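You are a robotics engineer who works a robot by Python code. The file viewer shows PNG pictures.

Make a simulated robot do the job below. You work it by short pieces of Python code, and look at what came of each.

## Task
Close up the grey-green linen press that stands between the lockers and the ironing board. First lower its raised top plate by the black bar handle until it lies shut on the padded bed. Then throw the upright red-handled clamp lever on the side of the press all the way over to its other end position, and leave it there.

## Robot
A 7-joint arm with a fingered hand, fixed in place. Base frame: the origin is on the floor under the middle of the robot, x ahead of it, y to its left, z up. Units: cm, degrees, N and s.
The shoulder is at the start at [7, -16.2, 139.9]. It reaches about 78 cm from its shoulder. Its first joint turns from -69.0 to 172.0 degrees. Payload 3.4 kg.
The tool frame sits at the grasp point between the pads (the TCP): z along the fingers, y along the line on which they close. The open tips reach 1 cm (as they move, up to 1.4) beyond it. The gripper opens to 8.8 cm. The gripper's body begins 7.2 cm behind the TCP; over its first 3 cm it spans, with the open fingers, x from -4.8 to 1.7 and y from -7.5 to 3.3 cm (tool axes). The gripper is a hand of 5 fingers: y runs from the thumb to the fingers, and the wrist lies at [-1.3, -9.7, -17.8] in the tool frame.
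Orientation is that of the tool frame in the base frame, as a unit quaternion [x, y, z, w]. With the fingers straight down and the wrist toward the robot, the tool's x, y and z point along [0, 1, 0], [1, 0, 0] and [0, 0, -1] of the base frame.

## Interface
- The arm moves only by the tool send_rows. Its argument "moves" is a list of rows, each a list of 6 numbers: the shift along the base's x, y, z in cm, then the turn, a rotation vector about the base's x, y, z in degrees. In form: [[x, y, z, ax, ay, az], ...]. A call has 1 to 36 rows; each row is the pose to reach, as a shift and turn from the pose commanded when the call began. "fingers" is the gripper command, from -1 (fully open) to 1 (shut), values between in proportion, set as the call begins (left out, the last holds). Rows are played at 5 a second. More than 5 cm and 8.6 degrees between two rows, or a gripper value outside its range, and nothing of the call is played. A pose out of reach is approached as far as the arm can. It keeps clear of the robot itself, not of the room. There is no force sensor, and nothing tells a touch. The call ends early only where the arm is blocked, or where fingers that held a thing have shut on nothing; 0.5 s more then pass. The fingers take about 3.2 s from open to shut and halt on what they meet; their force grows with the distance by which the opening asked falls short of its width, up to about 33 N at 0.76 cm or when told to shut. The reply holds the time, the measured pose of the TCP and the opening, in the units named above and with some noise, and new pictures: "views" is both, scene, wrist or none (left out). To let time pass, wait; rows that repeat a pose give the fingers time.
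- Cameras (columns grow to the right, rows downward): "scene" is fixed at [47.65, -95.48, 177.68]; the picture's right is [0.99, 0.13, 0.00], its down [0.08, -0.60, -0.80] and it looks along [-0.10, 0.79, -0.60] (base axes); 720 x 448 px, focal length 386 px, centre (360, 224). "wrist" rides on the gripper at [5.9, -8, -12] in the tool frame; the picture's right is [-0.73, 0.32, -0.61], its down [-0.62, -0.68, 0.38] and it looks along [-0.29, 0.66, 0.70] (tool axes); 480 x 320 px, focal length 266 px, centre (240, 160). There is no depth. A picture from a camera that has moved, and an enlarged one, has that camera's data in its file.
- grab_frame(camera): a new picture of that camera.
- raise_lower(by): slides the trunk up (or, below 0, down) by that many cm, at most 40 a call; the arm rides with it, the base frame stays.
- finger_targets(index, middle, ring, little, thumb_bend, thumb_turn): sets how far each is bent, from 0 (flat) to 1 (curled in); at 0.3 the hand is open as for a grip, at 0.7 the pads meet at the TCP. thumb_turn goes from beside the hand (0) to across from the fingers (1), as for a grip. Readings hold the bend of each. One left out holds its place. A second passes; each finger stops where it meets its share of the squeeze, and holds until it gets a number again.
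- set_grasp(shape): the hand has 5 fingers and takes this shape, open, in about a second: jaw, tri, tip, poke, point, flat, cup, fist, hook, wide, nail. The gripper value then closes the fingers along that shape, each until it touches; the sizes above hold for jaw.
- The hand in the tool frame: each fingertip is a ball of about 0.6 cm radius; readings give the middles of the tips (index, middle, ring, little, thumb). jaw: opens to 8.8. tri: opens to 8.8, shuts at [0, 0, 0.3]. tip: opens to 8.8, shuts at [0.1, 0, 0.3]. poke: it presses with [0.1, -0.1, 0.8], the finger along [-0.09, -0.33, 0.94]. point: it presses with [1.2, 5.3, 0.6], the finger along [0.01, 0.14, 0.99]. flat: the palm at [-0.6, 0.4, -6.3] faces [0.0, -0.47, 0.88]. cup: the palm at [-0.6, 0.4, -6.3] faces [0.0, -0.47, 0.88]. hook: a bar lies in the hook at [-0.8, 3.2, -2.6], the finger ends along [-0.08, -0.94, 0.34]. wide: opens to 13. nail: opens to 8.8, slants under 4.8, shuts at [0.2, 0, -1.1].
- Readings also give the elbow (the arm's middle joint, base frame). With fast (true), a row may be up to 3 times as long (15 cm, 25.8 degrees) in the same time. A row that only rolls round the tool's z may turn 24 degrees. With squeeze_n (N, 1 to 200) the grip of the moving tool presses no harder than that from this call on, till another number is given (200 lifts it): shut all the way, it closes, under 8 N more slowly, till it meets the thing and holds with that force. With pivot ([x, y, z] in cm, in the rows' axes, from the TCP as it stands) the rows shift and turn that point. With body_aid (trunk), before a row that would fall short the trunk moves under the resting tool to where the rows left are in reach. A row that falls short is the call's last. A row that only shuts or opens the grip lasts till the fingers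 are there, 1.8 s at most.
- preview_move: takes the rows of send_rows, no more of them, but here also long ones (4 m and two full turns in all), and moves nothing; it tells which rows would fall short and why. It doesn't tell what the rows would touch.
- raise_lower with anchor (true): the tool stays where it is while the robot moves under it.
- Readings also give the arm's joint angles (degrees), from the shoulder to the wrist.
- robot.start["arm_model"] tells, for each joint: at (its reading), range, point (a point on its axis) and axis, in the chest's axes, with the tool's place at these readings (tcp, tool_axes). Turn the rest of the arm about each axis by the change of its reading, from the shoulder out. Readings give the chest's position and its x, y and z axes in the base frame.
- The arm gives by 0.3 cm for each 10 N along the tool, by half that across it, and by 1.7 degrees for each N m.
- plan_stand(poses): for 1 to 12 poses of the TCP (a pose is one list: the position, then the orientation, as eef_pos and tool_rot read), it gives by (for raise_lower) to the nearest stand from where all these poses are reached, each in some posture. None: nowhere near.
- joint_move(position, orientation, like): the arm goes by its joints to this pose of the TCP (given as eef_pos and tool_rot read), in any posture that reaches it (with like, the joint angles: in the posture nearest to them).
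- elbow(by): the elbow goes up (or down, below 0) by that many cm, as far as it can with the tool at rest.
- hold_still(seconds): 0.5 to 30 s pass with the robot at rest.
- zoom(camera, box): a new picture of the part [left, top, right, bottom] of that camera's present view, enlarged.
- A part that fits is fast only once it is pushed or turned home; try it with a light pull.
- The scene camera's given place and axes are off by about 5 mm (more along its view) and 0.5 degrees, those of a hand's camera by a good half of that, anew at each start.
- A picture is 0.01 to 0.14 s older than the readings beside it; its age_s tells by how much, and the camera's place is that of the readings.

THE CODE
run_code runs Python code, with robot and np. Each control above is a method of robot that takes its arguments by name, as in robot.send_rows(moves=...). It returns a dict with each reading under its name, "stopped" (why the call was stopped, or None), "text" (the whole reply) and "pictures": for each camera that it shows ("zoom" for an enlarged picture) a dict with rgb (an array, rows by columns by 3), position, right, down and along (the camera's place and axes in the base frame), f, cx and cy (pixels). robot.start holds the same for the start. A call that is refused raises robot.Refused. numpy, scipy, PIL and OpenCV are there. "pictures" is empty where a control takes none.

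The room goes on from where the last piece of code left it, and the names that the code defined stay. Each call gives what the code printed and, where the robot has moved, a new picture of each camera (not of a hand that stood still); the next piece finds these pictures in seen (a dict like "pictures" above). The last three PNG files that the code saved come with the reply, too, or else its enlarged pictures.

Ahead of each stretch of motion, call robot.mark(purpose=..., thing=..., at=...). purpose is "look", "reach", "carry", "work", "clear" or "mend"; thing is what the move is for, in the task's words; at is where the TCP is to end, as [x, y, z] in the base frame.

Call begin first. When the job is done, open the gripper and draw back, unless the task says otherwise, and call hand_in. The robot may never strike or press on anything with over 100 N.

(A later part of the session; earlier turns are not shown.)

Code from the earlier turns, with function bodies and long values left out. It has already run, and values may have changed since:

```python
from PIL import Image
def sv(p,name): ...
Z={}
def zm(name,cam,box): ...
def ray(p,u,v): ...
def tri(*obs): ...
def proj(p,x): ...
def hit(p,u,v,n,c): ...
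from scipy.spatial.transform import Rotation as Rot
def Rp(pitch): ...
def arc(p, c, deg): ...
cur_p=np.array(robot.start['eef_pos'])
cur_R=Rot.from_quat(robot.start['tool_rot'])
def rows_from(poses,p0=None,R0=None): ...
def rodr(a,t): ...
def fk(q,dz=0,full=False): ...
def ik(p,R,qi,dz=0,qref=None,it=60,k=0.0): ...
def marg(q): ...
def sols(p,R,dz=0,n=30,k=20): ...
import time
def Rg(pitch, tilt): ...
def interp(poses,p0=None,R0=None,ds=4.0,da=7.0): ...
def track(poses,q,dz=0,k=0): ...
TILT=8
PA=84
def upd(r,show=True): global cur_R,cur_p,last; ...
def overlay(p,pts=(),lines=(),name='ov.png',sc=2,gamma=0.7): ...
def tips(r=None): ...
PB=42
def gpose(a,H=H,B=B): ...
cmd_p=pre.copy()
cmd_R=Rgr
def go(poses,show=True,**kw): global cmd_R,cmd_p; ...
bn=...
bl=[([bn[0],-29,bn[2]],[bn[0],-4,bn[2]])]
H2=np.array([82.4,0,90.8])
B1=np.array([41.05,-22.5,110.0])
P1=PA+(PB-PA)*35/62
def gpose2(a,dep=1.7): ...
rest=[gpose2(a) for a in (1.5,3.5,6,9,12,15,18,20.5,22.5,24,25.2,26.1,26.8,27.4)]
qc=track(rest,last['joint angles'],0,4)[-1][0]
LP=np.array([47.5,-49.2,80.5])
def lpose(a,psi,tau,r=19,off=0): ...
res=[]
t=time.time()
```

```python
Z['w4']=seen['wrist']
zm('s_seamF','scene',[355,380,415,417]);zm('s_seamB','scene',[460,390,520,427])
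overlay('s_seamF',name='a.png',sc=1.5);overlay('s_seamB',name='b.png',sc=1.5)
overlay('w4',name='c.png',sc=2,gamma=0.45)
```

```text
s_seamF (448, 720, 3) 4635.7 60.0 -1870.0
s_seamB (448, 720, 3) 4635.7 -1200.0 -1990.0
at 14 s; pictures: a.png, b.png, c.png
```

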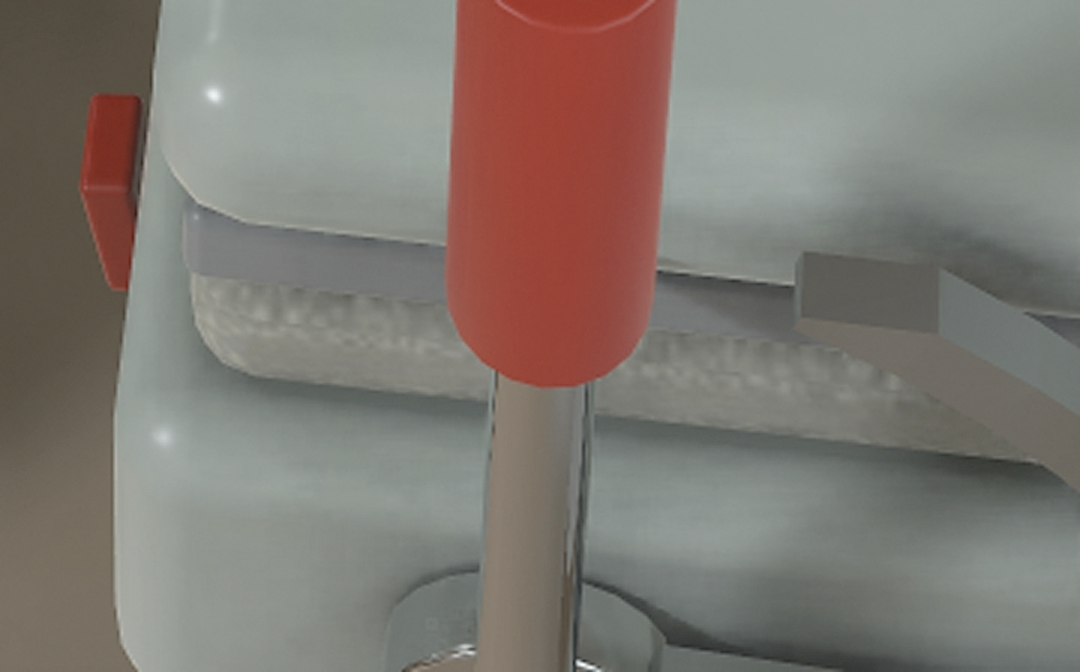

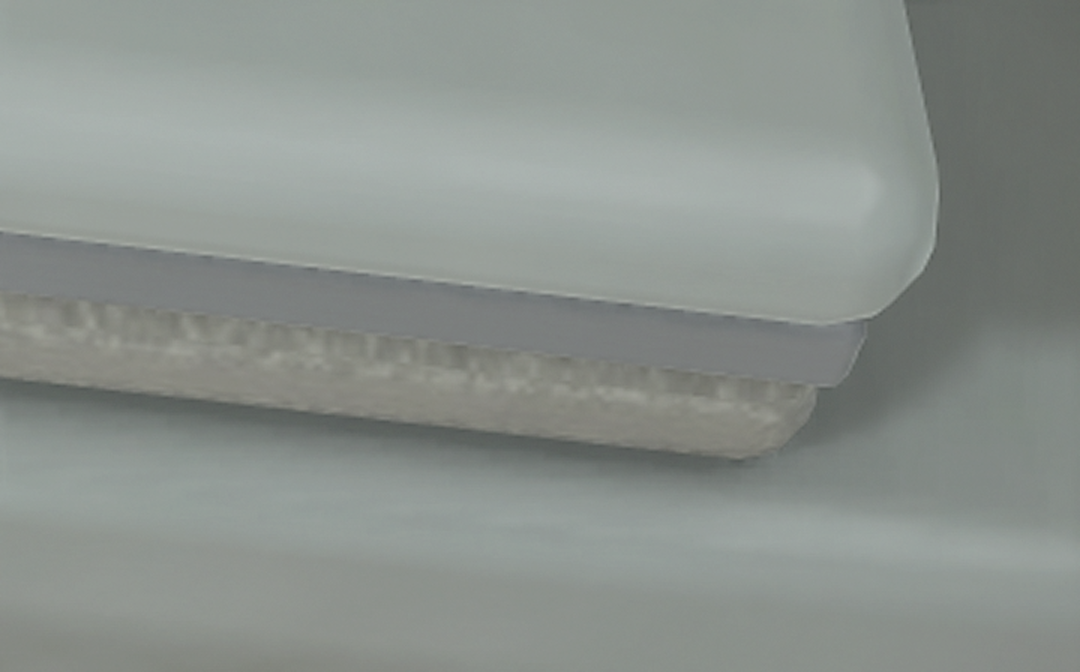

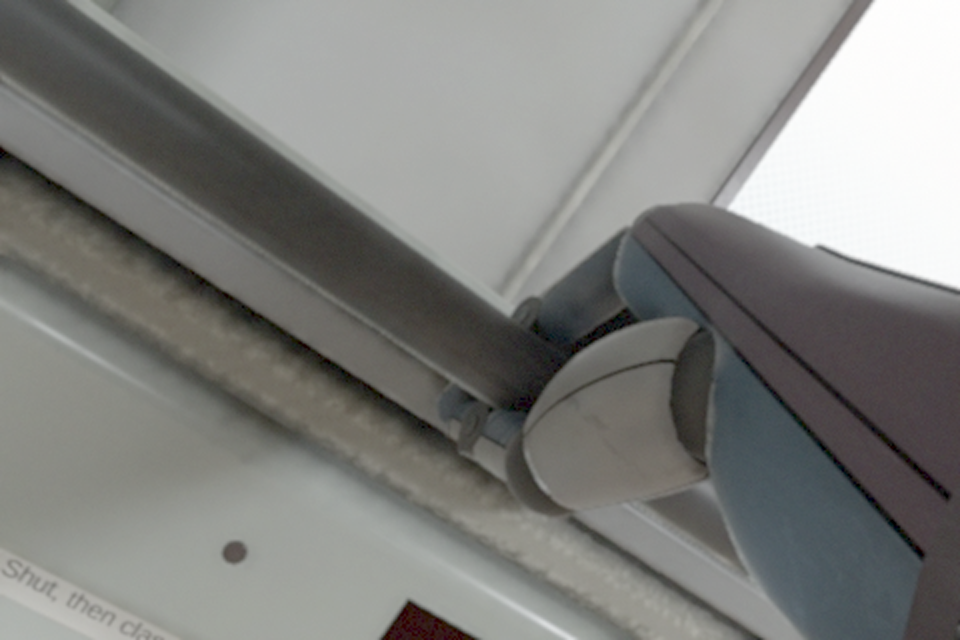

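```python
h=lambda n,u,v:hit(n,u/1.5,v/1.5,[0,1,0],-45)
pf=h('s_seamF',260,280);df=h('s_seamF',260,376);pb=h('s_seamB',790,382);db=h('s_seamB',735,458)
print(pf,df,pb,db,pf[2]-df[2],pb[2]-db[2])
sl=lambda a,b:np.degrees(np.arctan2(a[2]-b[2],b[0]-a[0]))
print(sl(pf,pb),sl(df,db),sl(h('s_seamF',260,222),h('s_seamB',810,323)))
print('body',sl(hit('s_d',160,315,[0,1,0],-46),hit('s_e',535,440,[0,1,0],-46)))
```

```text
[ 43.53 -45.    86.23] [ 43.57 -45.    83.71] [ 75.74 -45.    86.59] [ 75.48 -45.    84.5 ] 2.5212073916116253 2.0847364919549847
-0.6246875493239895 -1.413901952953648 -0.6735327760103499
body -1.9153342645964848
at 14 s; pictures: none, as the robot has not moved
```

```python
p=cmd_p.copy();R=cmd_R
go([(p+np.array([0.3,0,-1.2])*s,R) for s in (0.35,0.7,1)])
zm('s_seamF2','scene',[355,380,415,417]);zm('s_seamB2','scene',[460,390,520,427])
overlay('s_seamF2',name='a.png',sc=1.5);overlay('s_seamB2',name='b.png',sc=1.5)
Z['w5']=robot.grab_frame(camera='wrist')['pictures']['wrist']
overlay('w5',name='c.png',sc=2,gamma=0.45)
```

```text
clock: 15.4
eef_pos: [39.02, -22.23, 86.96]
tool_rot: [0.624, 0.666, 0.329, 0.243]
finger_gap: 0.02
shape: jaw
bend: [0.7, 0.73, 0.73, 0.73, 0.73, 1.0]
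fingertips: [[0.6, 0.24, 0.29], [-0.75, -0.25, 0.07], [-2.19, -0.06, -0.22], [-3.47, 0.2, -1.25], [0.1, 0.12, -0.08]]
joint angles: [12.3, 41.1, -85.6, 66.2, -90.3, -67.8, 160.1]
elbow: [12.41, -34.43, 115.36]
joints allow a turn about the tool's z of: [190.0, -250.0]
trunk travel left (down, up): [-88.6, 5.4]
chest position: [0.07, -0.1, 140.04]
chest axes: [[1.0, 0.0, -0.0003], [0.0, 1.0, 0.0012], [0.0003, -0.0012, 1.0]]
err [0.62 0.03 0.47] [-0.38  0.09  0.01]
s_seamF2 (448, 720, 3) 4635.7 60.0 -1870.0
s_seamB2 (448, 720, 3) 4635.7 -1200.0 -1990.0
at 15 s; pictures: scene, wrist, a.png, b.png, c.png
```

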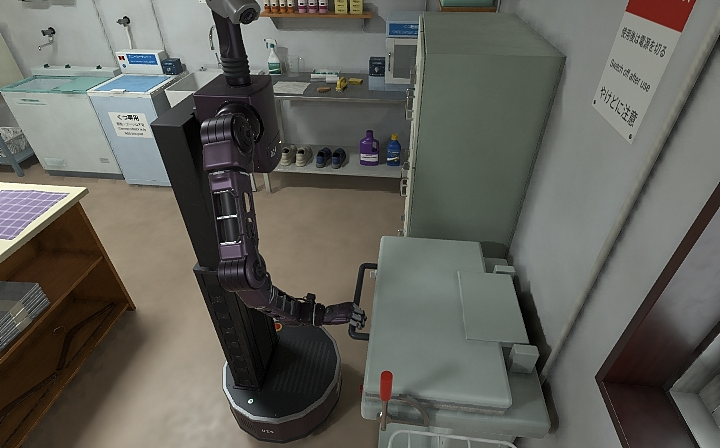

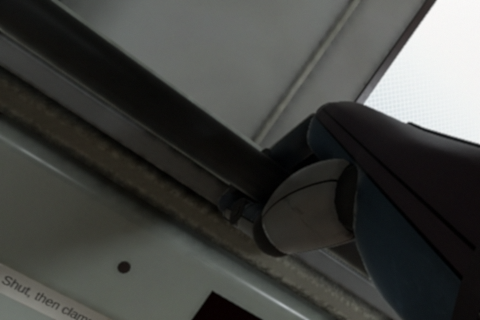

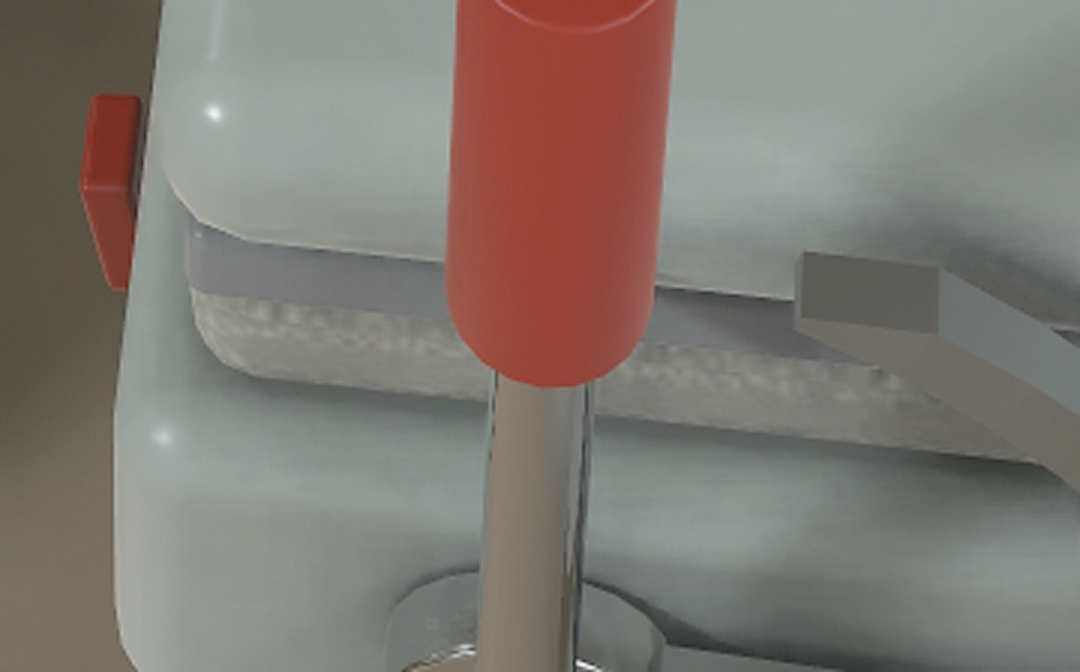

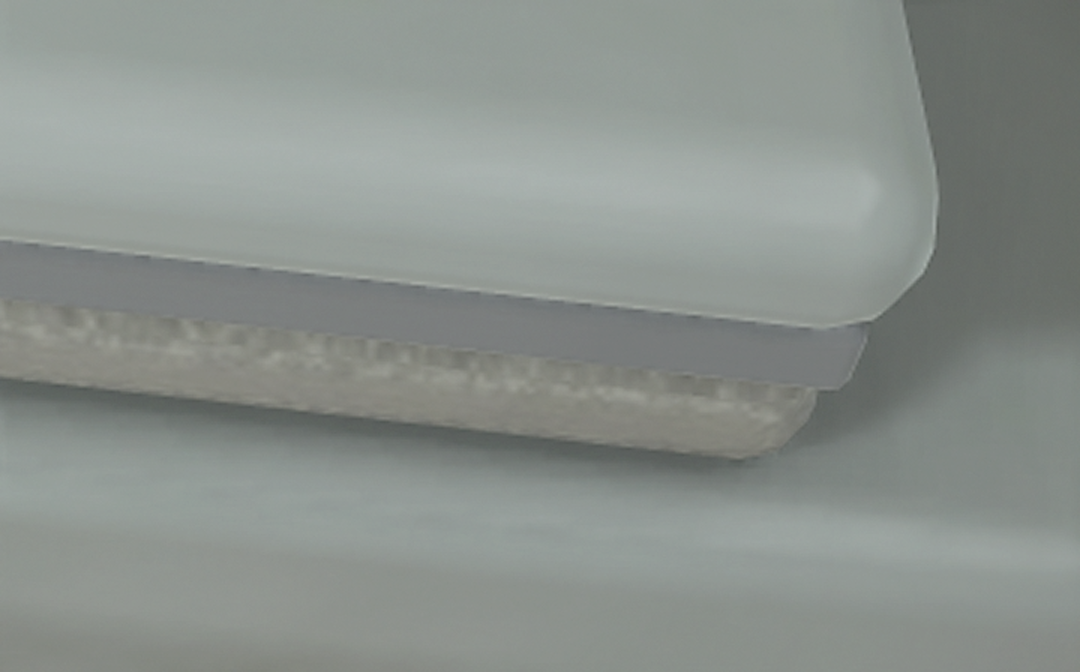

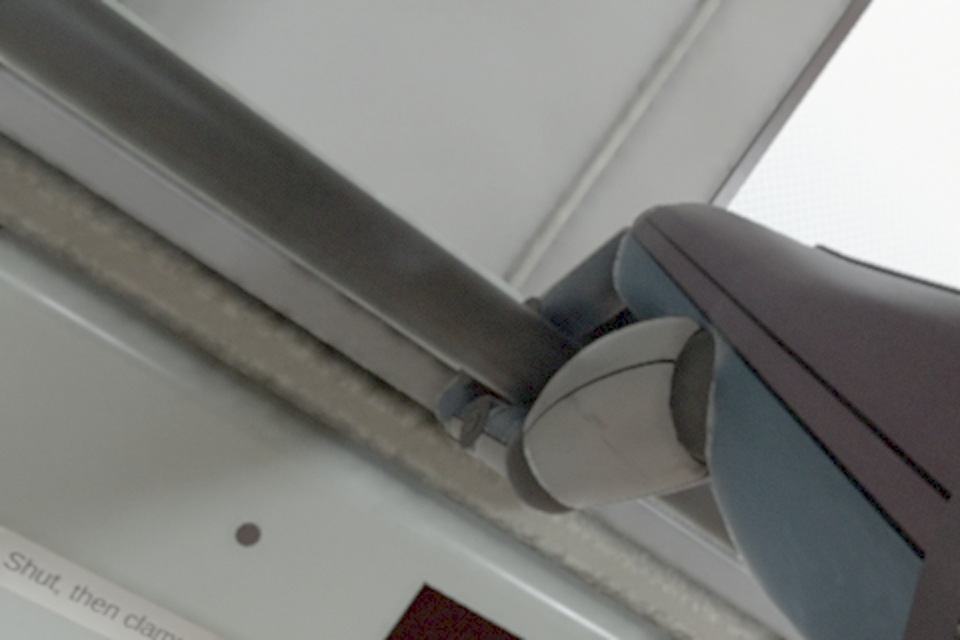

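```python
qnow=np.array(last['joint angles'])
def lpose(a,psi,tau,r=19.5,off=0,dep=0.5):
    R=Rot.from_rotvec([0,-np.radians(a-off),0])*Rot.from_rotvec([0,0,np.radians(psi)])*Rg(90,-tau)
    return arc(LP+[0,0,r],LP,a)+dep*R.apply([0,0,1]),R
t=time.time()
for dz in (-15,-25,-35):
  for psi,tau in ((0,0),(-30,0),(0,30)):
    print('== dz',dz,'psi',psi,'tau',tau)
    for a,off in ((0,0),(45,5),(90,15)):
        S=sols(*lpose(a,psi,tau,off=off),dz,n=14)
        print('  a',a,' | '.join(str(q.round(0).astype(int))+' m%d'%marg(q) for q in S[:3]))
print(time.time()-t)
```

```text
== dz -15 psi 0 tau 0
  a 0 [ 25  81 -30  83  84 -47  -3] m33 | [-41 118  -7  83 -14  13 132] m24 | [-42 106   9  83 116 -23 -11] m24
  a 45 [-30  28  50  96 105 -42 -67] m36 | [-30  29  50  96 -74  41 112] m35 | [-50  46  37  96 -22  20  77] m15
  a 90 
== dz -15 psi -30 tau 0
  a 0 [ 84  84 -99  93  59 -49  54] m31 | [  62   84  -74   93 -122   52 -128] m29 | [103   8 120  93 -58 -50 -91] m27
  a 45 [-26  19  51 108  68 -34 -16] m35 | [  37   98 -104  108  117   57    0] m24 | [ -12    9   63  108 -116   52  152] m19
  a 90 [-10  26  28  26   2  80  59] m1
== dz -15 psi 0 tau 30
  a 0 [ 54  83 -69 101  38 -53  28] m28 | [ 23  79 -32 101  37 -57  21] m23 | [102   2 122 101 141  49  36] m22
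  a 45 [-27  14  46 112  59 -21 -53] m31 | [  36   94 -105  112  -57  -72  130] m9 | [  35   94 -104  112  123   72  -50] m9
  a 90 [-11  18  37  36   0  78  15] m3
== dz -25 psi 0 tau 0
  a 0 [-18 106   3  85 111 -40  -6] m40 | [ 126   19  124   85  -92  -56 -104] m23 | [126  19 124  85  88  56  76] m22
  a 45 [-33  34  60 110  94 -46 -43] m33 | [  52  115 -102  110   78   36    8] m32 | [-34  34  60 110 -85  45 137] m31
  a 90 [-29  31  31  60   1  72  42] m9 | [ -35   43    8   60 -150  -76 -154] m4 | [ -17   19   57   60  146  -77 -119] m3
== dz -25 psi -30 tau 0
  a 0 [ -18  110    2   95 -101   45 -128] m36 | [120   7 118  95 101  46  98] m28 | [ 81  85 -75  95  65 -67  43] m13
  a 45 [-30  28  58 121  58 -44   8] m22 | [  91  123 -120  121  -37  -20  137] m22 | [ -48   38   54  121 -131   27 -151] m17
  a 90 [-36  27  27  76  22  52  50] m29 | [ -40   36   15   76 -139  -58 -142] m23 | [-13   6  67  76 135 -59 -88] m21
== dz -25 psi 0 tau 30
  a 0 [119   1 120 104 123  44  41] m23 | [ 116   -1  117  104  -57  -47 -136] m22 | [ 101   86 -100  104   52  -63   17] m17
  a 45 [  61  113 -110  127  129   52  -63] m17 | [-24  19  55 127  47 -41 -32] m17 | [ -16   13   60  127 -130   49  138] m17
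  a 90 [-22   6  50  80 -13  51  28] m28 | [-33  19  30  80  23  52   3] m28 | [  -8   -2   72   80  135  -60 -132] m21
== dz -35 psi 0 tau 0
  a 0 [-11 113   6  79 119 -52  -9] m28 | [138  17 121  79  71  59  92] m22 | [-14 131 -17  79 -22  38 148] m15
  a 45 [-36  43  72 116  91 -52 -24] m28 | [  63  127  -89  116 -129  -17 -139] m20 | [ 45 128 -83 116  72  28  25] m19
  a 90 [-37  25  49  88 -11  55  59] m26 | [-21  15  65  88 139 -64 -99] m17 | [ -54   42   31   88 -151  -59 -151] m12
== dz -35 psi -30 tau 0
  a 0 [ -9 119   2  90  96 -52  40] m28 | [ 132    5  114   90 -100  -48  -66] m27 | [ 135   80 -118   90 -106   77 -143] m3
  a 45 [ 37 130 -79 127 128  31  -2] m16 | [-36  41  70 127  60 -54  26] m16 | [ -43   43   70  127 -121   48 -150] m16
  a 90 [-32  12  55 101 -25  34  93] m34 | [-19   5  67 100 127 -45 -67] m27 | [-42  20  45 101   7  32  66] m23
== dz -35 psi 0 tau 30
  a 0 [ -7 118   2 100  76 -50  17] m29 | [ 132   -2  115  100  -81  -42 -121] m21 | [  -8  125   -5  100 -100   42 -160] m11
  a 45 [ 38 127 -80 135 139  47 -57] m9 | [ -53   44   66  135 -150   38 -162] m9 | [ -12   28   65  135 -133   66  156] m9
  a 90 [-41  16  41 105  25  33   4] m25 | [-20   0  62 105 -38  37  57] m23 | [ -13   -3   69  105  129  -43 -113] m19
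8.397145509719849
at 15 s; pictures: none, as the robot has not moved
```

```python
from scipy.interpolate import CubicSpline
from scipy.spatial.transform import Slerp
def path_to_lever(g,n=16,back=7):
    p0,R0=cmd_p,cmd_R;zt=R0.apply([0,0,1]);pg=g[0]-back*g[1].apply([0,0,1])
    W=np.array([p0,p0-4*zt,[33.6,-25,95],[37.5,-32,103],[44,-40,106],pg])
    s=np.r_[0,np.cumsum(np.linalg.norm(np.diff(W,axis=0),axis=1))];cs=CubicSpline(s,W,bc_type='natural')
    u=np.linspace(0,1,n+1)[1:];u=0.55*u+0.45*(3*u**2-2*u**3)
    sl=Slerp([0,1],Rot.concatenate([R0,g[1]]))
    return [(cs(x*s[-1]),sl(float(np.clip((x*s[-1]-4)/(s[-1]-4),0,1)))) for x in u]
res=[];t=time.time()
for psi,tau in ((0,30),(0,40),(-15,30),(-15,40),(-25,25),(10,40)):
    g=lpose(0,psi,tau,r=19,dep=1.2)
    P=path_to_lever(g)
    tr=track(P,qnow,0,4)
    print(psi,tau,'way',round(min(marg(a) for a,e in tr),1),round(max(e for a,e in tr),2),tr[-1][0].round(0),robot.preview_move(moves=rows_from(P,cmd_p,cmd_R))['text'].split('\n')[0])
    for dz in (-22,-28,-34,-40):
        q=tr[-1][0]
        for d in np.linspace(0,dz,10): q,e=ik(*P[-1],q,d,it=14,k=4)
        tr2=track([lpose(a,psi,tau,r=19,dep=1.2,off=a*0.08) for a in range(0,101,5)],q,dz,4)
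        print('   ',dz,'m',[int(marg(a)) for a,e in tr2[::2]],'err',round(max(e for a,e in tr2),1),tr2[0][0].round(0),tr2[9][0].round(0),tr2[18][0].round(0))
print(time.time()-t)
```

```text
0 30 way 12.1 0.0 [ 34.  73. -60.  96.  21. -50.  40.] every row is in reach
    -22 m [20, 30, 23, 20, 21, 10, 0, 0, 0, 0, 0] err 18.6 [ 51.  85. -55. 103.  46. -60.  19.] [  55.  105. -112.  120.  -56.  -61.  124.] [ -25.   37.   -6.   60. -122.  -81.  172.]
    -28 m [12, 26, 21, 16, 15, 17, 1, 0, 0, 0, 0] err 21.1 [ 64.  85. -57. 103.  53. -68.  12.] [  88.  120. -121.  128.  -43.  -39.  101.] [ 145.  147. -147.   85. -141.  -59.  172.]
    -34 m [5, 14, 21, 15, 11, 11, 0, 0, 0, 0, 0] err 19.0 [ 94.  84. -78. 101.  58. -76.   6.] [ 108.  130. -114.  133.   -0.  -30.   54.] [ 138.  147. -147.   98.   48.   52.  -13.]
    -40 m [1, 4, 10, 16, 10, 8, 0, 0, 0, 0, 0] err 14.6 [ 129.   80. -106.   96.   65.  -80.    3.] [ 126.  131. -106.  135.   36.  -42.   19.] [ 130.  147. -147.  109.   61.   48.  -21.]
0 40 way 12.1 0.0 [ 31.  68. -59.  98.   9. -61.  41.] every row is in reach
    -22 m [15, 23, 21, 18, 11, 0, 0, 0, 0, 0, 0] err 19.8 [ 51.  84. -57. 107.  34. -66.  22.] [ 39.  99. -99. 122. -49. -76. 115.] [ -25.   34.   -4.   64. -118.  -81.  161.]
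    -28 m [9, 18, 17, 13, 12, 13, 0, 0, 0, 0, 0] err 33.1 [ 69.  85. -66. 107.  42. -72.  15.] [  70.  112. -113.  131.  -43.  -61.  101.] [-24.  66. -52.  89. -79. -81. 147.]
    -34 m [3, 10, 17, 11, 7, 8, 5, 0, 0, 0, 0] err 17.4 [ 99.  84. -85. 106.  48. -77.   9.] [ 104.  126. -118.  136.  -17.  -44.   64.] [ 139.  147. -147.  103. -121.  -55.  149.]
    -40 m [0, 2, 6, 11, 6, 4, 0, 0, 0, 0, 0] err 33.9 [ 132.   80. -112.  101.   56.  -81.    5.] [ 126.  130. -112.  139.   16.  -48.   28.] [ 150.  147. -135.  120.   10.   27.    2.]
-15 30 way 12.1 0.0 [ 36.  66. -57.  92.  21. -65.  46.] every row is in reach
    -22 m [8, 16, 22, 18, 17, 10, 0, 0, 0, 0, 0] err 18.7 [ 73.  81. -77. 102.  41. -73.  34.] [  63.  105. -114.  125.  -38.  -64.  120.] [ -29.   44.  -16.   73. -101.  -81.  170.]
    -28 m [3, 8, 16, 14, 11, 13, 3, 0, 0, 0, 0] err 22.7 [102.  81. -98. 102.  49. -77.  29.] [ 101.  121. -125.  132.  -18.  -48.   85.] [ 141.  147. -147.   96. -125.  -50.  170.]
    -34 m [1, 1, 5, 13, 8, 7, 0, 0, 0, 0, 0] err 15.6 [ 133.   78. -124.  100.   57.  -80.   26.] [ 123.  130. -119.  137.   12.  -50.   48.] [ 134.  147. -147.  107. -112.  -47.  161.]
    -40 m [0, 0, 0, 3, 8, 4, 2, 0, 0, 0, 0] err 34.7 [ 151.   71. -138.   95.   66.  -80.   22.] [ 128.  127. -107.  138.   28.  -59.   38.] [ 154.  147. -129.  128.  -32.   19.   56.]
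-15 40 way 6.6 0.0 [ 35.  60. -57.  91.  10. -74.  44.] every row is in reach
    -22 m [4, 7, 10, 12, 10, 0, 0, 0, 0, 1, 0] err 22.4 [  96.   78. -107.  104.   35.  -76.   39.] [  79.  102. -128.  127.  -33.  -75.  107.] [-30.  41. -12.  78. -96. -80. 157.]
    -28 m [2, 2, 5, 10, 9, 8, 0, 0, 0, 0, 0] err 23.9 [ 124.   76. -129.  104.   43.  -78.   35.] [ 109.  119. -133.  135.  -20.  -62.   77.] [ 141.  147. -147.  102. -112.  -53.  150.]
    -34 m [1, 0, 0, 4, 5, 4, 7, 0, 0, 0, 0] err 18.4 [ 142.   73. -140.  103.   52.  -80.   30.] [ 121.  125. -123.  139.   -1.  -62.   55.] [ 135.  147. -147.  112. -100.  -51.  141.]
    -40 m [0, 0, 0, 0, 5, 1, 1, 0, 0, 0, 0] err 11.9 [ 152.   68. -143.   98.   59.  -81.   25.] [ 121.  122. -109.  141.   14.  -68.   46.] [ 130.  147. -147.  122.  -87.  -50.  131.]
-25 25 way 12.1 0.0 [ 38.  65. -56.  88.  25. -69.  51.] every row is in reach
    -22 m [5, 11, 18, 18, 16, 15, 2, 0, 0, 0, 0] err 16.8 [ 89.  79. -95.  99.  46. -75.  44.] [  81.  109. -124.  126.  -29.  -57.  118.] [-31.  50. -21.  77. -92. -81. 172.]
    -28 m [2, 4, 9, 14, 11, 12, 4, 0, 0, 0, 0] err 23.9 [ 119.   78. -119.   99.   53.  -78.   41.] [ 113.  125. -127.  133.   -3.  -49.   77.] [ 138.  147. -147.   98. -117.  -47.  172.]
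    -34 m [1, 0, 0, 7, 8, 7, 2, 0, 0, 0, 0] err 16.1 [ 142.   73. -137.   96.   62.  -79.   38.] [ 123.  128. -117.  136.   18.  -56.   55.] [ 132.  147. -147.  109. -105.  -43.  167.]
    -40 m [0, 0, 0, 0, 9, 5, 4, 0, 0, 0, 0] err 8.1 [ 152.   67. -142.   91.   70.  -81.   32.] [ 123.  124. -103.  137.   32.  -63.   50.] [ 124.  146. -147.  120.  -90.  -42.  156.]
10 40 way 12.1 0.0 [ 29.  73. -61. 100.   7. -50.  40.] every row is in reach
    -22 m [27, 28, 22, 20, 15, 0, 0, 0, 0, 0, 0] err 20.0 [ 45.  88. -53. 107.  38. -54.  14.] [  44.  100. -107.  118.  -60.  -73.  115.] [ -20.   28.    6.   53. -136.  -81.  165.]
    -28 m [19, 26, 19, 15, 15, 18, 0, 0, 0, 0, 0] err 33.2 [ 52.  88. -49. 107.  47. -61.   5.] [  71.  113. -117.  127.  -56.  -55.  104.] [ -30.   53.  -24.   77. -100.  -81.  145.]
    -34 m [10, 24, 18, 13, 10, 12, 1, 1, 0, 0, 0] err 15.8 [ 71.  87. -55. 106.  53. -70.  -3.] [  99.  127. -117.  133.  -32.  -33.   73.] [ 142.  147. -147.   96. -134.  -59.  154.]
    -40 m [3, 11, 20, 13, 9, 8, 0, 0, 0, 0, 0] err 20.3 [105.  84. -80. 102.  59. -78.  -9.] [ 115.  131. -108.  136.   11.  -32.   31.] [ 135.  147. -147.  107.   57.   54.  -33.]
4.105037689208984
at 15 s; pictures: scene, wrist
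```

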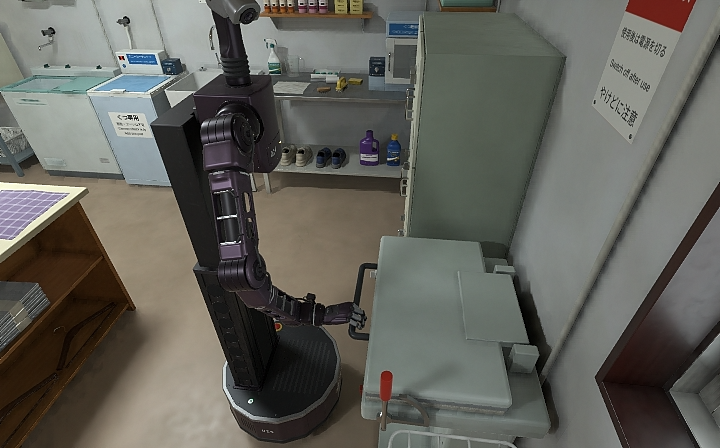

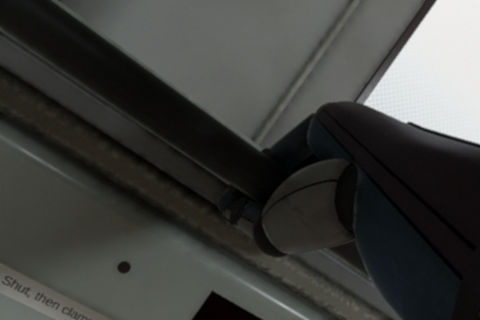

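```python
def swivel(q,pose,dz,sign,nmax=60):
    out=[q.copy()];prev=None
    for i in range(nmax):
        pp,RR,pts,axs=fk(q,dz,True);J=np.r_[np.cross(axs,pp-pts).T,30*axs.T]
        n=np.linalg.svd(J)[2][-1]
        if prev is None:
            de=fk(q+n,dz,True)[2][3][2]-pts[3][2]
            if de*sign<0:n=-n
        elif n@prev<0:n=-n
        prev=n;q2,e=ik(*pose,q+n*6,dz)
        if marg(q2)<1 or e>0.1:break
        q=q2;out.append(q.copy())
    return out
for psi,tau in ((0,30),(0,40),(-15,30),(10,40),(0,15)):
    g=lpose(0,psi,tau,r=19,dep=1.2);P=path_to_lever(g);tr=track(P,qnow,0,4)
    for dz in (-24,-30):
        q=tr[-1][0]
        for d in np.linspace(0,dz,10): q,e=ik(*P[-1],q,d,it=14,k=4)
        q,e=ik(*g,q,dz)
        print('==',psi,tau,dz)
        for qs in swivel(q,g,dz,-1)[4::6]:
            tr2=track([lpose(a,psi,tau,r=19,dep=1.2,off=a*0.08) for a in range(0,101,5)],qs,dz,4)
            print('   ',qs.round(0),fk(qs,dz,True)[2][3].round(0),[int(marg(a)) for a,e in tr2[::2]],round(max(e for a,e in tr2),1),tr2[18][0].round(0))
```

```text
== 0 30 -24
    [ 38.  84. -36. 103.  48. -65.  14.] [ 12. -47. 113.] [16, 30, 22, 19, 19, 13, 0, 0, 0, 0, 0] 22.1 [ -29.   41.   -8.   68. -116.  -81.  167.]
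    [ 19.  76. -10. 103.  44. -72.   7.] [ 12. -46. 109.] [10, 30, 22, 19, 19, 11, 0, 0, 0, 0, 0] 21.6 [ -29.   41.   -8.   68. -117.  -81.  167.]
== 0 30 -30
    [ 56.  84. -44. 102.  54. -73.   8.] [ 13. -47. 109.] [8, 25, 21, 15, 13, 15, 7, 0, 0, 0, 0] 19.2 [ 143.  147. -147.   90. -139.  -56.  172.]
    [ 35.  78. -17. 102.  50. -79.   4.] [ 13. -46. 106.] [3, 30, 21, 15, 13, 15, 10, 0, 0, 0, 0] 32.9 [ -2.  77. -93.  96. -74. -81. 157.]
== 0 40 -24
    [ 39.  82. -40. 107.  36. -69.  17.] [ 13. -47. 113.] [11, 23, 19, 16, 12, 0, 0, 0, 0, 0, 0] 23.6 [ -28.   37.   -5.   71. -113.  -81.  156.]
    [ 20.  75. -13. 107.  33. -75.   8.] [ 13. -46. 109.] [7, 26, 19, 16, 10, 0, 0, 0, 0, 0, 0] 22.1 [ -28.   37.   -4.   71. -114.  -81.  156.]
== 0 40 -30
    [ 62.  84. -53. 107.  43. -75.  11.] [ 13. -47. 109.] [5, 17, 17, 12, 10, 12, 2, 0, 0, 0, 0] 36.4 [ -7.  76. -87. 102. -72. -81. 148.]
    [ 39.  80. -26. 107.  41. -79.   6.] [ 13. -46. 106.] [2, 21, 17, 12, 10, 10, 0, 0, 0, 0, 0] 36.4 [ -7.  76. -87. 102. -72. -81. 148.]
== -15 30 -24
    [ 65.  81. -64. 102.  42. -76.  30.] [ 15. -46. 114.] [4, 14, 21, 16, 15, 13, 0, 0, 0, 0, 0] 22.2 [-32.  49. -18.  79. -95. -81. 166.]
== -15 30 -30
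== 10 40 -24
    [ 31.  87. -34. 107.  41. -57.  10.] [ 11. -47. 115.] [24, 27, 21, 18, 17, 1, 0, 0, 0, 0, 0] 23.8 [ -24.   32.    3.   62. -130.  -81.  160.]
    [  9.  82.  -8. 107.  40. -61.   5.] [ 11. -47. 112.] [20, 27, 21, 18, 15, 0, 0, 0, 0, 0, 0] 22.9 [ -24.   32.    3.   62. -130.  -81.  160.]
    [  9.  64.   9. 107.  34. -74. -14.] [ 12. -44. 103.] [8, 17, 21, 18, 20, 25, 28, 30, 28, 9, 0] 11.3 [-20.  17.  30.  62.  20.  72.  -5.]
== 10 40 -30
    [ 38.  87. -30. 107.  49. -65.   1.] [ 11. -47. 109.] [15, 26, 18, 14, 13, 17, 4, 0, 0, 0, 0] 37.1 [-18.  71. -71.  91. -80. -81. 142.]
    [ 19.  80.  -4. 107.  46. -72.  -5.] [ 12. -47. 106.] [10, 10, 17, 14, 13, 17, 23, 25, 28, 20, 3] 0.0 [-29.  19.  29.  82.  30.  60. -13.]
== 0 15 -24
    [ 40.  85. -36.  95.  67. -59.   8.] [ 12. -47. 114.] [21, 37, 30, 26, 21, 6, 0, 0, 0, 0, 0] 14.8 [ 155.  147. -147.   62.   12.   70.   24.]
    [ 20.  79.  -9.  95.  63. -67.   4.] [ 12. -46. 111.] [15, 37, 30, 26, 22, 6, 0, 0, 0, 0, 0] 14.8 [ 155.  147. -147.   62.   12.   70.   24.]
== 0 15 -30
    [ 54.  84. -38.  94.  70. -71.   3.] [ 13. -47. 109.] [10, 35, 29, 23, 21, 11, 0, 0, 0, 0, 0] 10.3 [ 144.  147. -147.   80.   23.   60.   19.]
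    [ 35.  77. -11.  94.  64. -78.  -0.] [ 14. -46. 105.] [4, 38, 29, 23, 21, 11, 0, 0, 0, 0, 0] 10.3 [ 144.  147. -147.   80.   23.   60.   19.]
at 15 s; pictures: none, as the robot has not moved
```

```python
res=[];t=time.time()
offf=lambda a:-5+a*0.2
for psi in (-15,0,15):
  for tau in (10,25,40):
    g=lpose(0,psi,tau,r=19,dep=1.2,off=offf(0));P=path_to_lever(g);tr=track(P,qnow,0,4)
    L=[lpose(a,psi,tau,r=19,dep=1.2,off=offf(a)) for a in range(0,101,5)]
    for dz in (-18,-23,-28):
        q=tr[-1][0]
        for d in np.linspace(0,dz,8): q,e=ik(*P[-1],q,d,it=14,k=4)
        q,e=ik(*g,q,dz);e0=fk(q,dz,True)[2][3][2]
        for qs in swivel(q,g,dz,-1,nmax=36)[0::3]:
            tr2=track(L,qs,dz,4)
            ms=[marg(a) if e<0.2 else -e for a,e in tr2]
            res.append((min(ms[:18]),psi,tau,dz,round(fk(qs,dz,True)[2][3][2]-e0),qs.round(0),[int(m) for m in ms[::2]],tr2[17][0].round(0)))
res.sort(key=lambda r:-r[0])
for r in res[:28]: print(round(r[0]),*r[1:])
print(time.time()-t)
```

```text
20 0 25 -23 -5 [  6.  78.   0. 103.  47. -62.  11.] [19, 22, 25, 21, 22, 22, 19, 20, 26, 17, 0] [-35.  27.  22.  78.  31.  55.   2.]
19 0 25 -18 -6 [  3.  75.  -3. 101.  41. -57.  14.] [24, 32, 28, 26, 24, 24, 25, 29, 28, 7, -13] [-24.  22.  26.  60.  15.  62.  12.]
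18 -15 10 -18 -7 [  6.  73.  -2.  97.  49. -61.  25.] [20, 29, 31, 27, 23, 19, 18, 22, 26, 7, -11] [-29.  32.  12.  60.  31.  63.  26.]
18 0 40 -18 -5 [  8.  74. -13. 106.  21. -64.  20.] [17, 25, 24, 23, 25, 31, 26, 20, 21, 12, -6] [ -7.   1.  64.  66. -28.  59.  23.]
18 0 25 -18 -11 [  3.  65.   6. 101.  38. -64.   4.] [18, 26, 28, 26, 26, 24, 24, 27, 27, 6, -13] [-25.  25.  21.  60.  22.  63.   8.]
14 0 40 -18 -9 [  4.  65.  -2. 106.  20. -67.  10.] [14, 21, 24, 23, 25, 31, 29, 24, 24, 13, -6] [-12.   3.  55.  66. -16.  57.  16.]
14 -15 10 -18 -11 [  7.  63.   7.  97.  44. -69.  17.] [13, 23, 31, 29, 26, 19, 16, 20, 25, 6, -11] [-29.  34.   8.  60.  36.  65.  24.]
12 0 25 -23 -10 [  8.  68.   8. 103.  43. -70.   3.] [12, 19, 25, 21, 22, 23, 19, 20, 26, 17, -1] [-36.  28.  21.  78.  34.  55.   0.]
12 0 10 -28 -4 [ 15.  82.   0.  95.  71. -65.   3.] [18, 12, 16, 24, 25, 27, 33, 31, 22, 11, 0] [ -13.    8.   69.   83.  130.  -64. -108.]
12 0 25 -18 -15 [  6.  55.  13. 101.  34. -71.  -6.] [11, 20, 28, 26, 28, 24, 22, 25, 24, 5, -13] [-27.  28.  15.  60.  30.  65.   4.]
11 0 10 -23 -6 [  5.  78.   5.  95.  66. -59.   3.] [23, 23, 27, 29, 30, 31, 38, 29, 17, 4, -12] [ -12.   11.   65.   69.  135.  -70. -120.]
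11 0 10 -23 -10 [  9.  68.  11.  95.  60. -69.  -2.] [14, 20, 25, 29, 30, 32, 39, 29, 17, 4, -12] [ -12.   11.   66.   69.  135.  -70. -119.]
11 0 40 -18 -13 [  5.  55.   6. 106.  17. -71.  -2.] [10, 18, 24, 23, 25, 31, 31, 28, 28, 14, -6] [-16.   7.  46.  66.  -3.  56.   8.]
11 0 25 -28 -7 [ 15.  75.   3. 103.  50. -73.   4.] [10, 12, 17, 18, 17, 19, 17, 12, 17, 23, 9] [-44.  32.  23.  91.  45.  50.  -8.]
10 0 10 -28 -8 [ 18.  72.   8.  95.  64. -75.  -2.] [10, 13, 17, 24, 25, 27, 33, 32, 22, 11, 0] [ -13.    8.   69.   83.  130.  -64. -108.]
9 0 40 -23 -9 [  9.  69.  -0. 109.  26. -73.   7.] [9, 16, 20, 17, 18, 22, 30, 28, 26, 27, 8] [-20.   3.  48.  83.  -6.  45.  13.]
9 -15 10 -23 -7 [ 11.  74.   1.  98.  53. -69.  22.] [14, 18, 23, 24, 24, 22, 9, 11, 20, 16, 0] [-40.  38.  13.  77.  45.  57.  17.]
8 15 10 -28 -6 [ 18.  76.   5.  89.  78. -70. -21.] [14, 15, 17, 23, 28, 29, 27, 20, 12, 3, -5] [ -15.   14.   66.   77.  134.  -73. -123.]
8 0 40 -18 -17 [  8.  45.  13. 106.  13. -74. -13.] [7, 16, 24, 23, 25, 31, 33, 31, 32, 14, -6] [-19.  11.  37.  66.   9.  56.   1.]
7 -15 25 -18 -9 [ 12.  64.  -3. 102.  29. -75.  20.] [7, 18, 24, 23, 24, 27, 30, 34, 32, 25, -2] [-22.  10.  42.  72.  -2.  46.  31.]
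7 -15 10 -23 -11 [ 14.  65.   9.  98.  47. -77.  14.] [7, 16, 21, 24, 24, 23, 7, 11, 20, 15, 0] [-40.  38.  12.  77.  46.  58.  16.]
7 -15 10 -18 -15 [ 11.  54.  14.  97.  38. -76.   8.] [6, 17, 26, 29, 30, 19, 13, 19, 22, 5, -11] [-29.  36.   4.  60.  41.  66.  21.]
7 0 10 -23 -14 [ 14.  59.  17.  95.  53. -78.  -9.] [6, 16, 22, 29, 30, 33, 38, 28, 17, 3, -12] [ -12.   11.   66.   69.  134.  -70. -119.]
7 15 10 -28 -10 [ 22.  67.  12.  89.  70. -80. -24.] [6, 13, 16, 22, 27, 29, 26, 20, 12, 3, -5] [ -15.   14.   66.   77.  133.  -73. -123.]
6 15 40 -18 -3 [-10.  83.  -4. 106.  27. -43.  17.] [38, 31, 27, 26, 27, 30, 34, 35, 17, -5, -13] [-14.  15.  40.  50.  -1.  75.  -1.]
6 15 40 -18 -7 [-10.  74.   4. 106.  29. -48.   5.] [33, 31, 27, 27, 28, 29, 33, 36, 17, -5, -13] [-15.  17.  36.  50.   3.  75.  -3.]
6 0 40 -18 -18 [ 43.  -3.  59. 106. -12. -74. -85.] [6, 6, 8, 14, 15, 14, 13, 14, 17, 5, -7] [   4.   -3.   85.   66.  127.  -68. -146.]
6 15 40 -18 -11 [ -7.  65.  10. 106.  30. -53.  -8.] [28, 31, 27, 27, 28, 28, 30, 35, 16, -5, -13] [-17.  19.  29.  50.  11.  75.  -7.]
14.01329779624939
at 15 s; pictures: none, as the robot has not moved
```

```python
PSI,TAU=0,30
g=lpose(0,PSI,TAU,r=19,dep=1.2,off=offf(0))
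P=path_to_lever(g,n=17,back=9)
print(np.array([p for p,R in P]))
rw=np.array(rows_from(P,cmd_p,cmd_R));print(np.linalg.norm(np.diff(rw[:,:3],axis=0),axis=1).max(),np.linalg.norm(np.diff(rw[:,3:],axis=0),axis=1).max())
pv=robot.preview_move(moves=rw.tolist())['text'];print(pv)
assert pv.startswith('every row')
robot.mark(purpose='clear',thing='black bar handle of the top plate',at=[float(v) for v in P[2][0]])
go([(cmd_p,cmd_R)],fingers=0.1,show=False);print(last['finger_gap'])
assert last['finger_gap']>3
robot.mark(purpose='reach',thing='red-handled clamp lever',at=[float(v) for v in g[0]])
go(P,fingers=-0.6)
```

```text
[[ 37.27 -22.43  87.37]
 [ 35.99 -22.67  88.53]
 [ 34.83 -23.08  90.1 ]
 [ 34.   -23.75  92.11]
 [ 33.62 -24.71  94.41]
 [ 33.75 -25.98  96.71]
 [ 34.38 -27.54  98.86]
 [ 35.45 -29.31 100.78]
 [ 36.86 -31.21 102.42]
 [ 38.47 -33.14 103.73]
 [ 40.14 -35.06 104.71]
 [ 41.76 -36.97 105.4 ]
 [ 43.23 -38.87 105.84]
 [ 44.46 -40.73 106.07]
 [ 45.46 -42.48 106.18]
 [ 46.27 -44.02 106.22]
 [ 46.91 -45.3  106.23]]
2.874361081461519 4.557376210484792
every row is in reach
fingertips at the last pose, as now bent (base frame): [[47.3, -44.9, 105.7], [46.7, -46.0, 106.6], [46.7, -47.1, 107.5], [46.9, -47.7, 109.0], [47.0, -45.2, 106.3]]
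err [ 0.09  0.03 -0.01] [-0.02  0.11 -0.01]
3.95
clock: 21.6
eef_pos: [46.84, -45.24, 106.26]
tool_rot: [0.691, 0.674, -0.152, 0.212]
finger_gap: 7.03
shape: jaw
bend: [0.38, 0.39, 0.38, 0.38, 0.38, 0.98]
fingertips: [[0.47, 4.09, 0.34], [-0.89, 4.1, 0.25], [-2.3, 4.25, -0.04], [-3.61, 4.23, -1.35], [-0.03, -4.15, 0.21]]
joint angles: [34.7, 76.5, -62.9, 103.1, 14.4, -51.7, 50.0]
elbow: [13.26, -45.83, 132.86]
joints allow a turn about the tool's z of: [30.0, -150.0]
trunk travel left (down, up): [-88.6, 5.4]
chest position: [0.04, -0.31, 139.96]
chest axes: [[1.0, 0.0, -0.0002], [0.0, 1.0, 0.0024], [0.0002, -0.0024, 1.0]]
err [-0.07  0.06  0.03] [ 0.14 -0.05 -0.07]
at 22 s; pictures: scene, wrist
```

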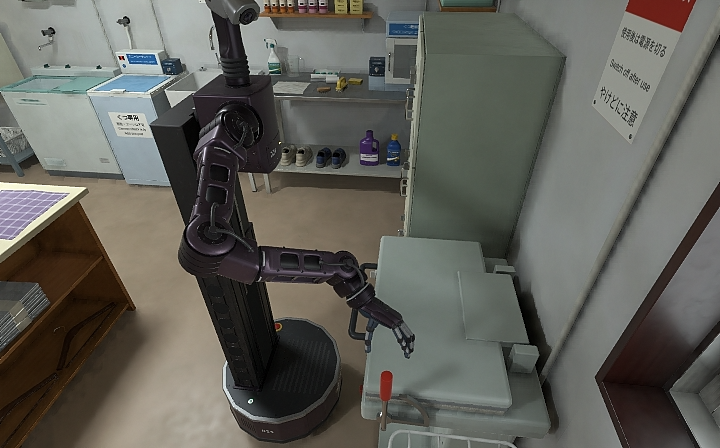

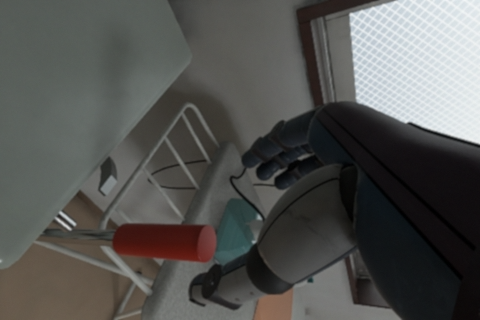

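```python
Z['w6']=seen['wrist']
zm('w_l2','wrist',[30,150,240,290])
overlay('w_l2',name='a.png',sc=2,gamma=0.6)
zm('s_seamF3','scene',[355,380,415,417]);overlay('s_seamF3',name='b.png',sc=1.5)
zm('s_l2','scene',[350,320,450,440]);overlay('s_l2',tips(),name='c.png',sc=2)
import os
for n in 'abc': Image.open(n+'.png').save(n+'2.png')
```

```text
w_l2 (320, 480, 3) 607.8 480.0 22.9
s_seamF3 (448, 720, 3) 4635.7 60.0 -1870.0
s_l2 (448, 720, 3) 1442.2 210.7 -358.4
at 22 s; pictures: a2.png, b2.png, c2.png
```

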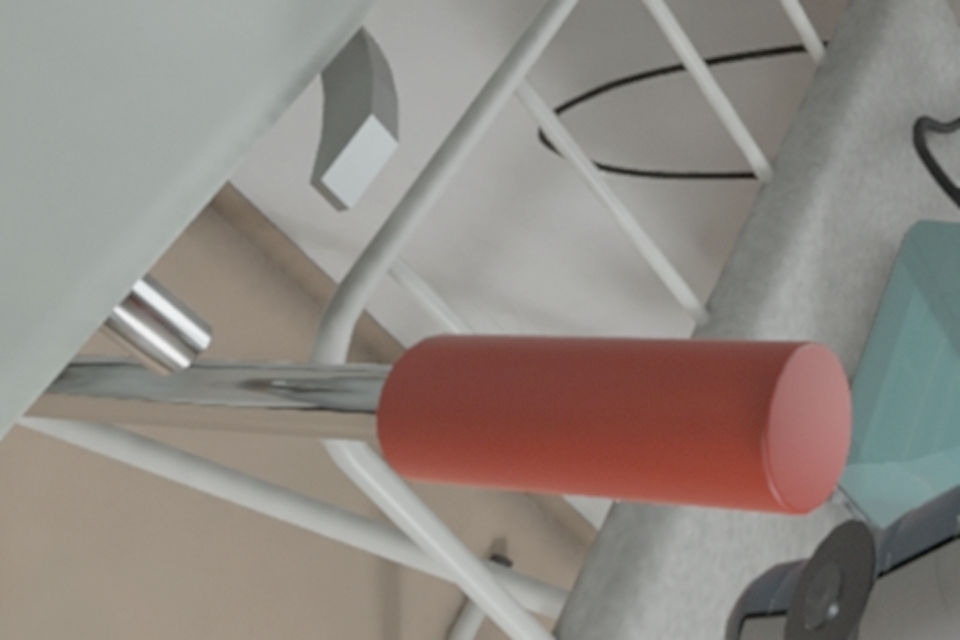

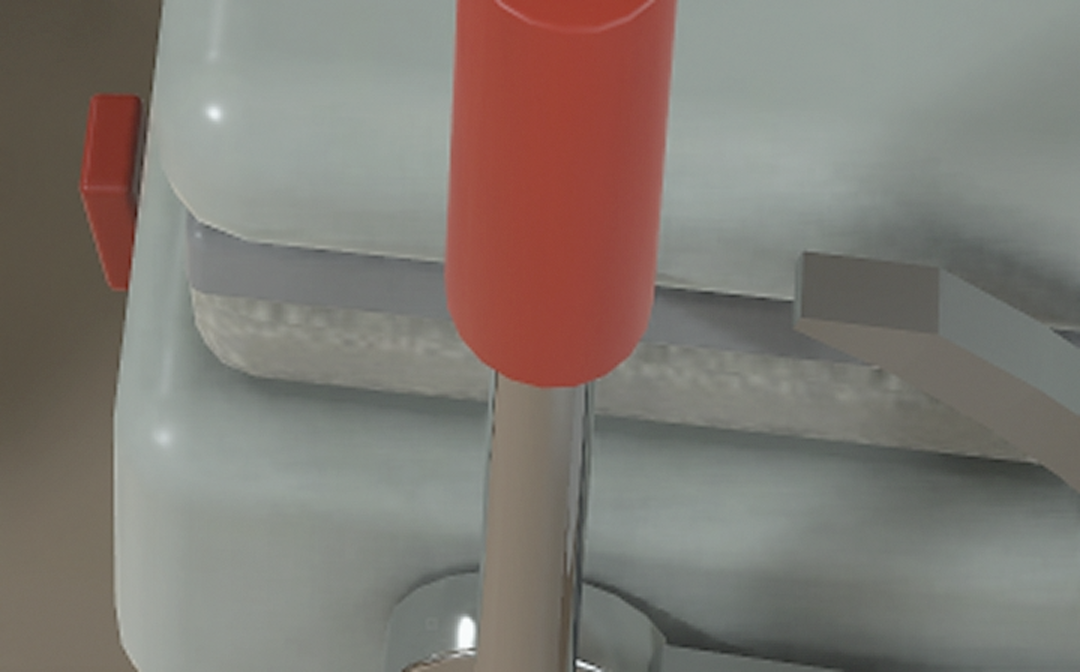

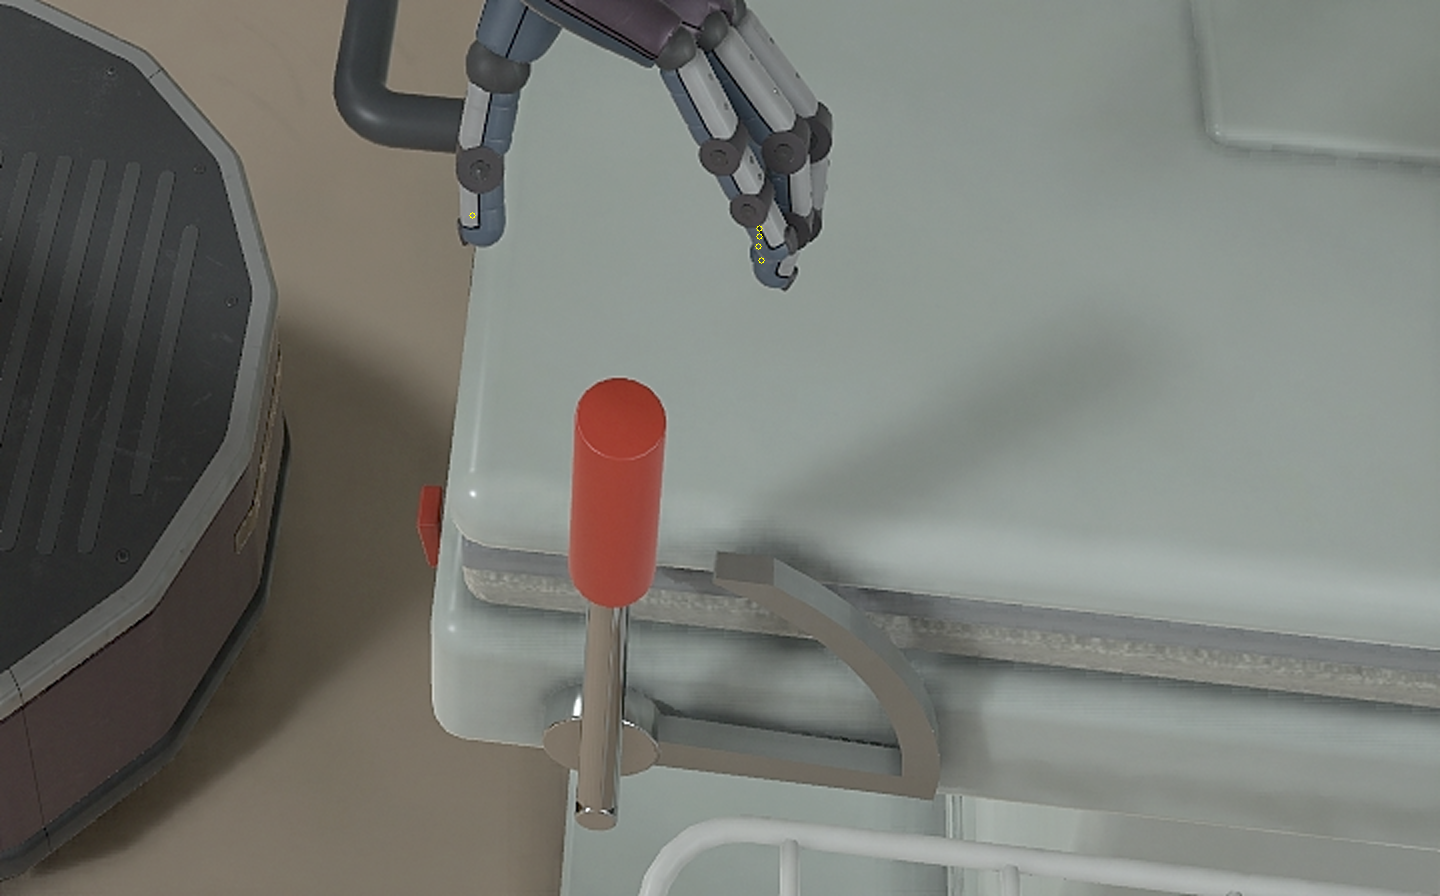

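```python
S=lambda u,v:('s_l2',(u-10)/2,(v-10)/2)
Wv=lambda u,v:('w_l2',u/2,v/2)
top,e=tri(S(620,419),Wv(808,428));print('top',top,e, tri(Wv(808,428),('w_lev',342,193)))
print('red bottom',tri(S(612,570),Wv(425,408)))
hk,e=tri(S(773,587),Wv(398,143));print('hook',hk,e,tri(S(716,583),Wv(346,208)),tri(S(774,557),Wv(371,115)))
print('hub',hit(*S(601,746),[0,1,0],hk[1]),hit(*S(601,746),[0,1,0],hk[1]-0.2),'arm',hit(*S(662,753),[0,1,0],hk[1]))
for d in (0.5,0.7,1.0): print('axle end',hit(*S(596,819),[0,1,0],top[1]-d))
print('rod',hit(*Wv(100,392),[0,1,0],top[1]),hit(*Wv(100,392),[1,0,0],top[0]))
print('pin end',hit(*Wv(187,348),[1,0,0],top[0]))
print('dia',np.linalg.norm(hit(*S(575,419),[0,0,1],top[2])-hit(*S(666,419),[0,0,1],top[2])))
print('rack',tri(S(700,840),Wv(330,400)))
```

```text
top [ 47.04 -49.17 102.72] [0.08, 0.08] (array([ 47.6 , -49.92, 102.26]), [0.22, 0.22])
red bottom (array([ 47.07, -49.13,  94.55]), [0.13, 0.13])
hook [ 52.13 -47.28  91.42] [0.05, 0.05] (array([ 50.36, -47.31,  91.31]), [0.06, 0.06]) (array([ 52.1 , -46.34,  91.47]), [0.09, 0.09])
hub [ 47.22 -47.28  80.17] [ 47.22 -47.48  80.58] arm [ 49.27 -47.28  80.23]
axle end [ 47.25 -49.67  80.14]
axle end [ 47.25 -49.87  80.56]
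axle end [ 47.25 -50.17  81.2 ]
rod [ 46.93 -49.17  85.03] [ 47.04 -49.36  84.68]
pin end [ 47.04 -47.56  89.5 ]
dia 2.585407009498768
rack (array([ 49.93, -53.06,  86.4 ]), [0.6, 0.6])
at 22 s; pictures: none, as the robot has not moved
```

```python
LP=np.array([47.15,-49.15,80.3]);RL=19.3
def LPose(a,dep=1.2): return lpose(a,PSI,TAU,r=RL,dep=dep,off=offf(a))
g=LPose(0)
robot.mark(purpose='reach',thing='red-handled clamp lever',at=[float(v) for v in g[0]])
upd(robot.raise_lower(by=-22,anchor=True))
def pv():
    poses=interp([g],cmd_p,cmd_R,ds=3)+[LPose(a) for a in range(4,97,4)]
    print(len(poses),robot.preview_move(moves=rows_from(poses,cmd_p,cmd_R))['text'])
pv()
```

```text
clock: 25.5
eef_pos: [46.89, -45.18, 106.33]
tool_rot: [0.691, 0.674, -0.152, 0.212]
finger_gap: 7.03
shape: jaw
bend: [0.38, 0.39, 0.38, 0.38, 0.38, 0.98]
fingertips: [[0.47, 4.09, 0.34], [-0.89, 4.1, 0.25], [-2.3, 4.25, -0.04], [-3.61, 4.23, -1.35], [-0.03, -4.15, 0.21]]
joint angles: [57.6, 85.8, -48.4, 114.7, 47.9, -73.5, 22.2]
elbow: [11.85, -46.66, 117.53]
trunk travel left (down, up): [-66.6, 27.4]
chest position: [-0.05, -0.22, 117.93]
chest axes: [[1.0, 0.0, -0.0002], [0.0, 1.0, 0.0025], [0.0002, -0.0025, 1.0]]
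27 would fall short: row 18, 19, 20, 21, 22, 23, 24, 25, 26, 27 (row 18: joint 3, 6 at its end (1 is at the shoulder); short by 0.5 cm and 1.0 degrees; another posture of the arm reaches the last pose; with body_aid the robot looks for a place from which the rows are in reach)
fingertips at the last pose, as now bent (base frame): [[30.0, -49.4, 82.2], [29.3, -50.6, 82.3], [28.3, -51.7, 82.6], [26.6, -52.1, 82.8], [28.4, -49.8, 74.1]]
at 25 s; pictures: scene, wrist
```

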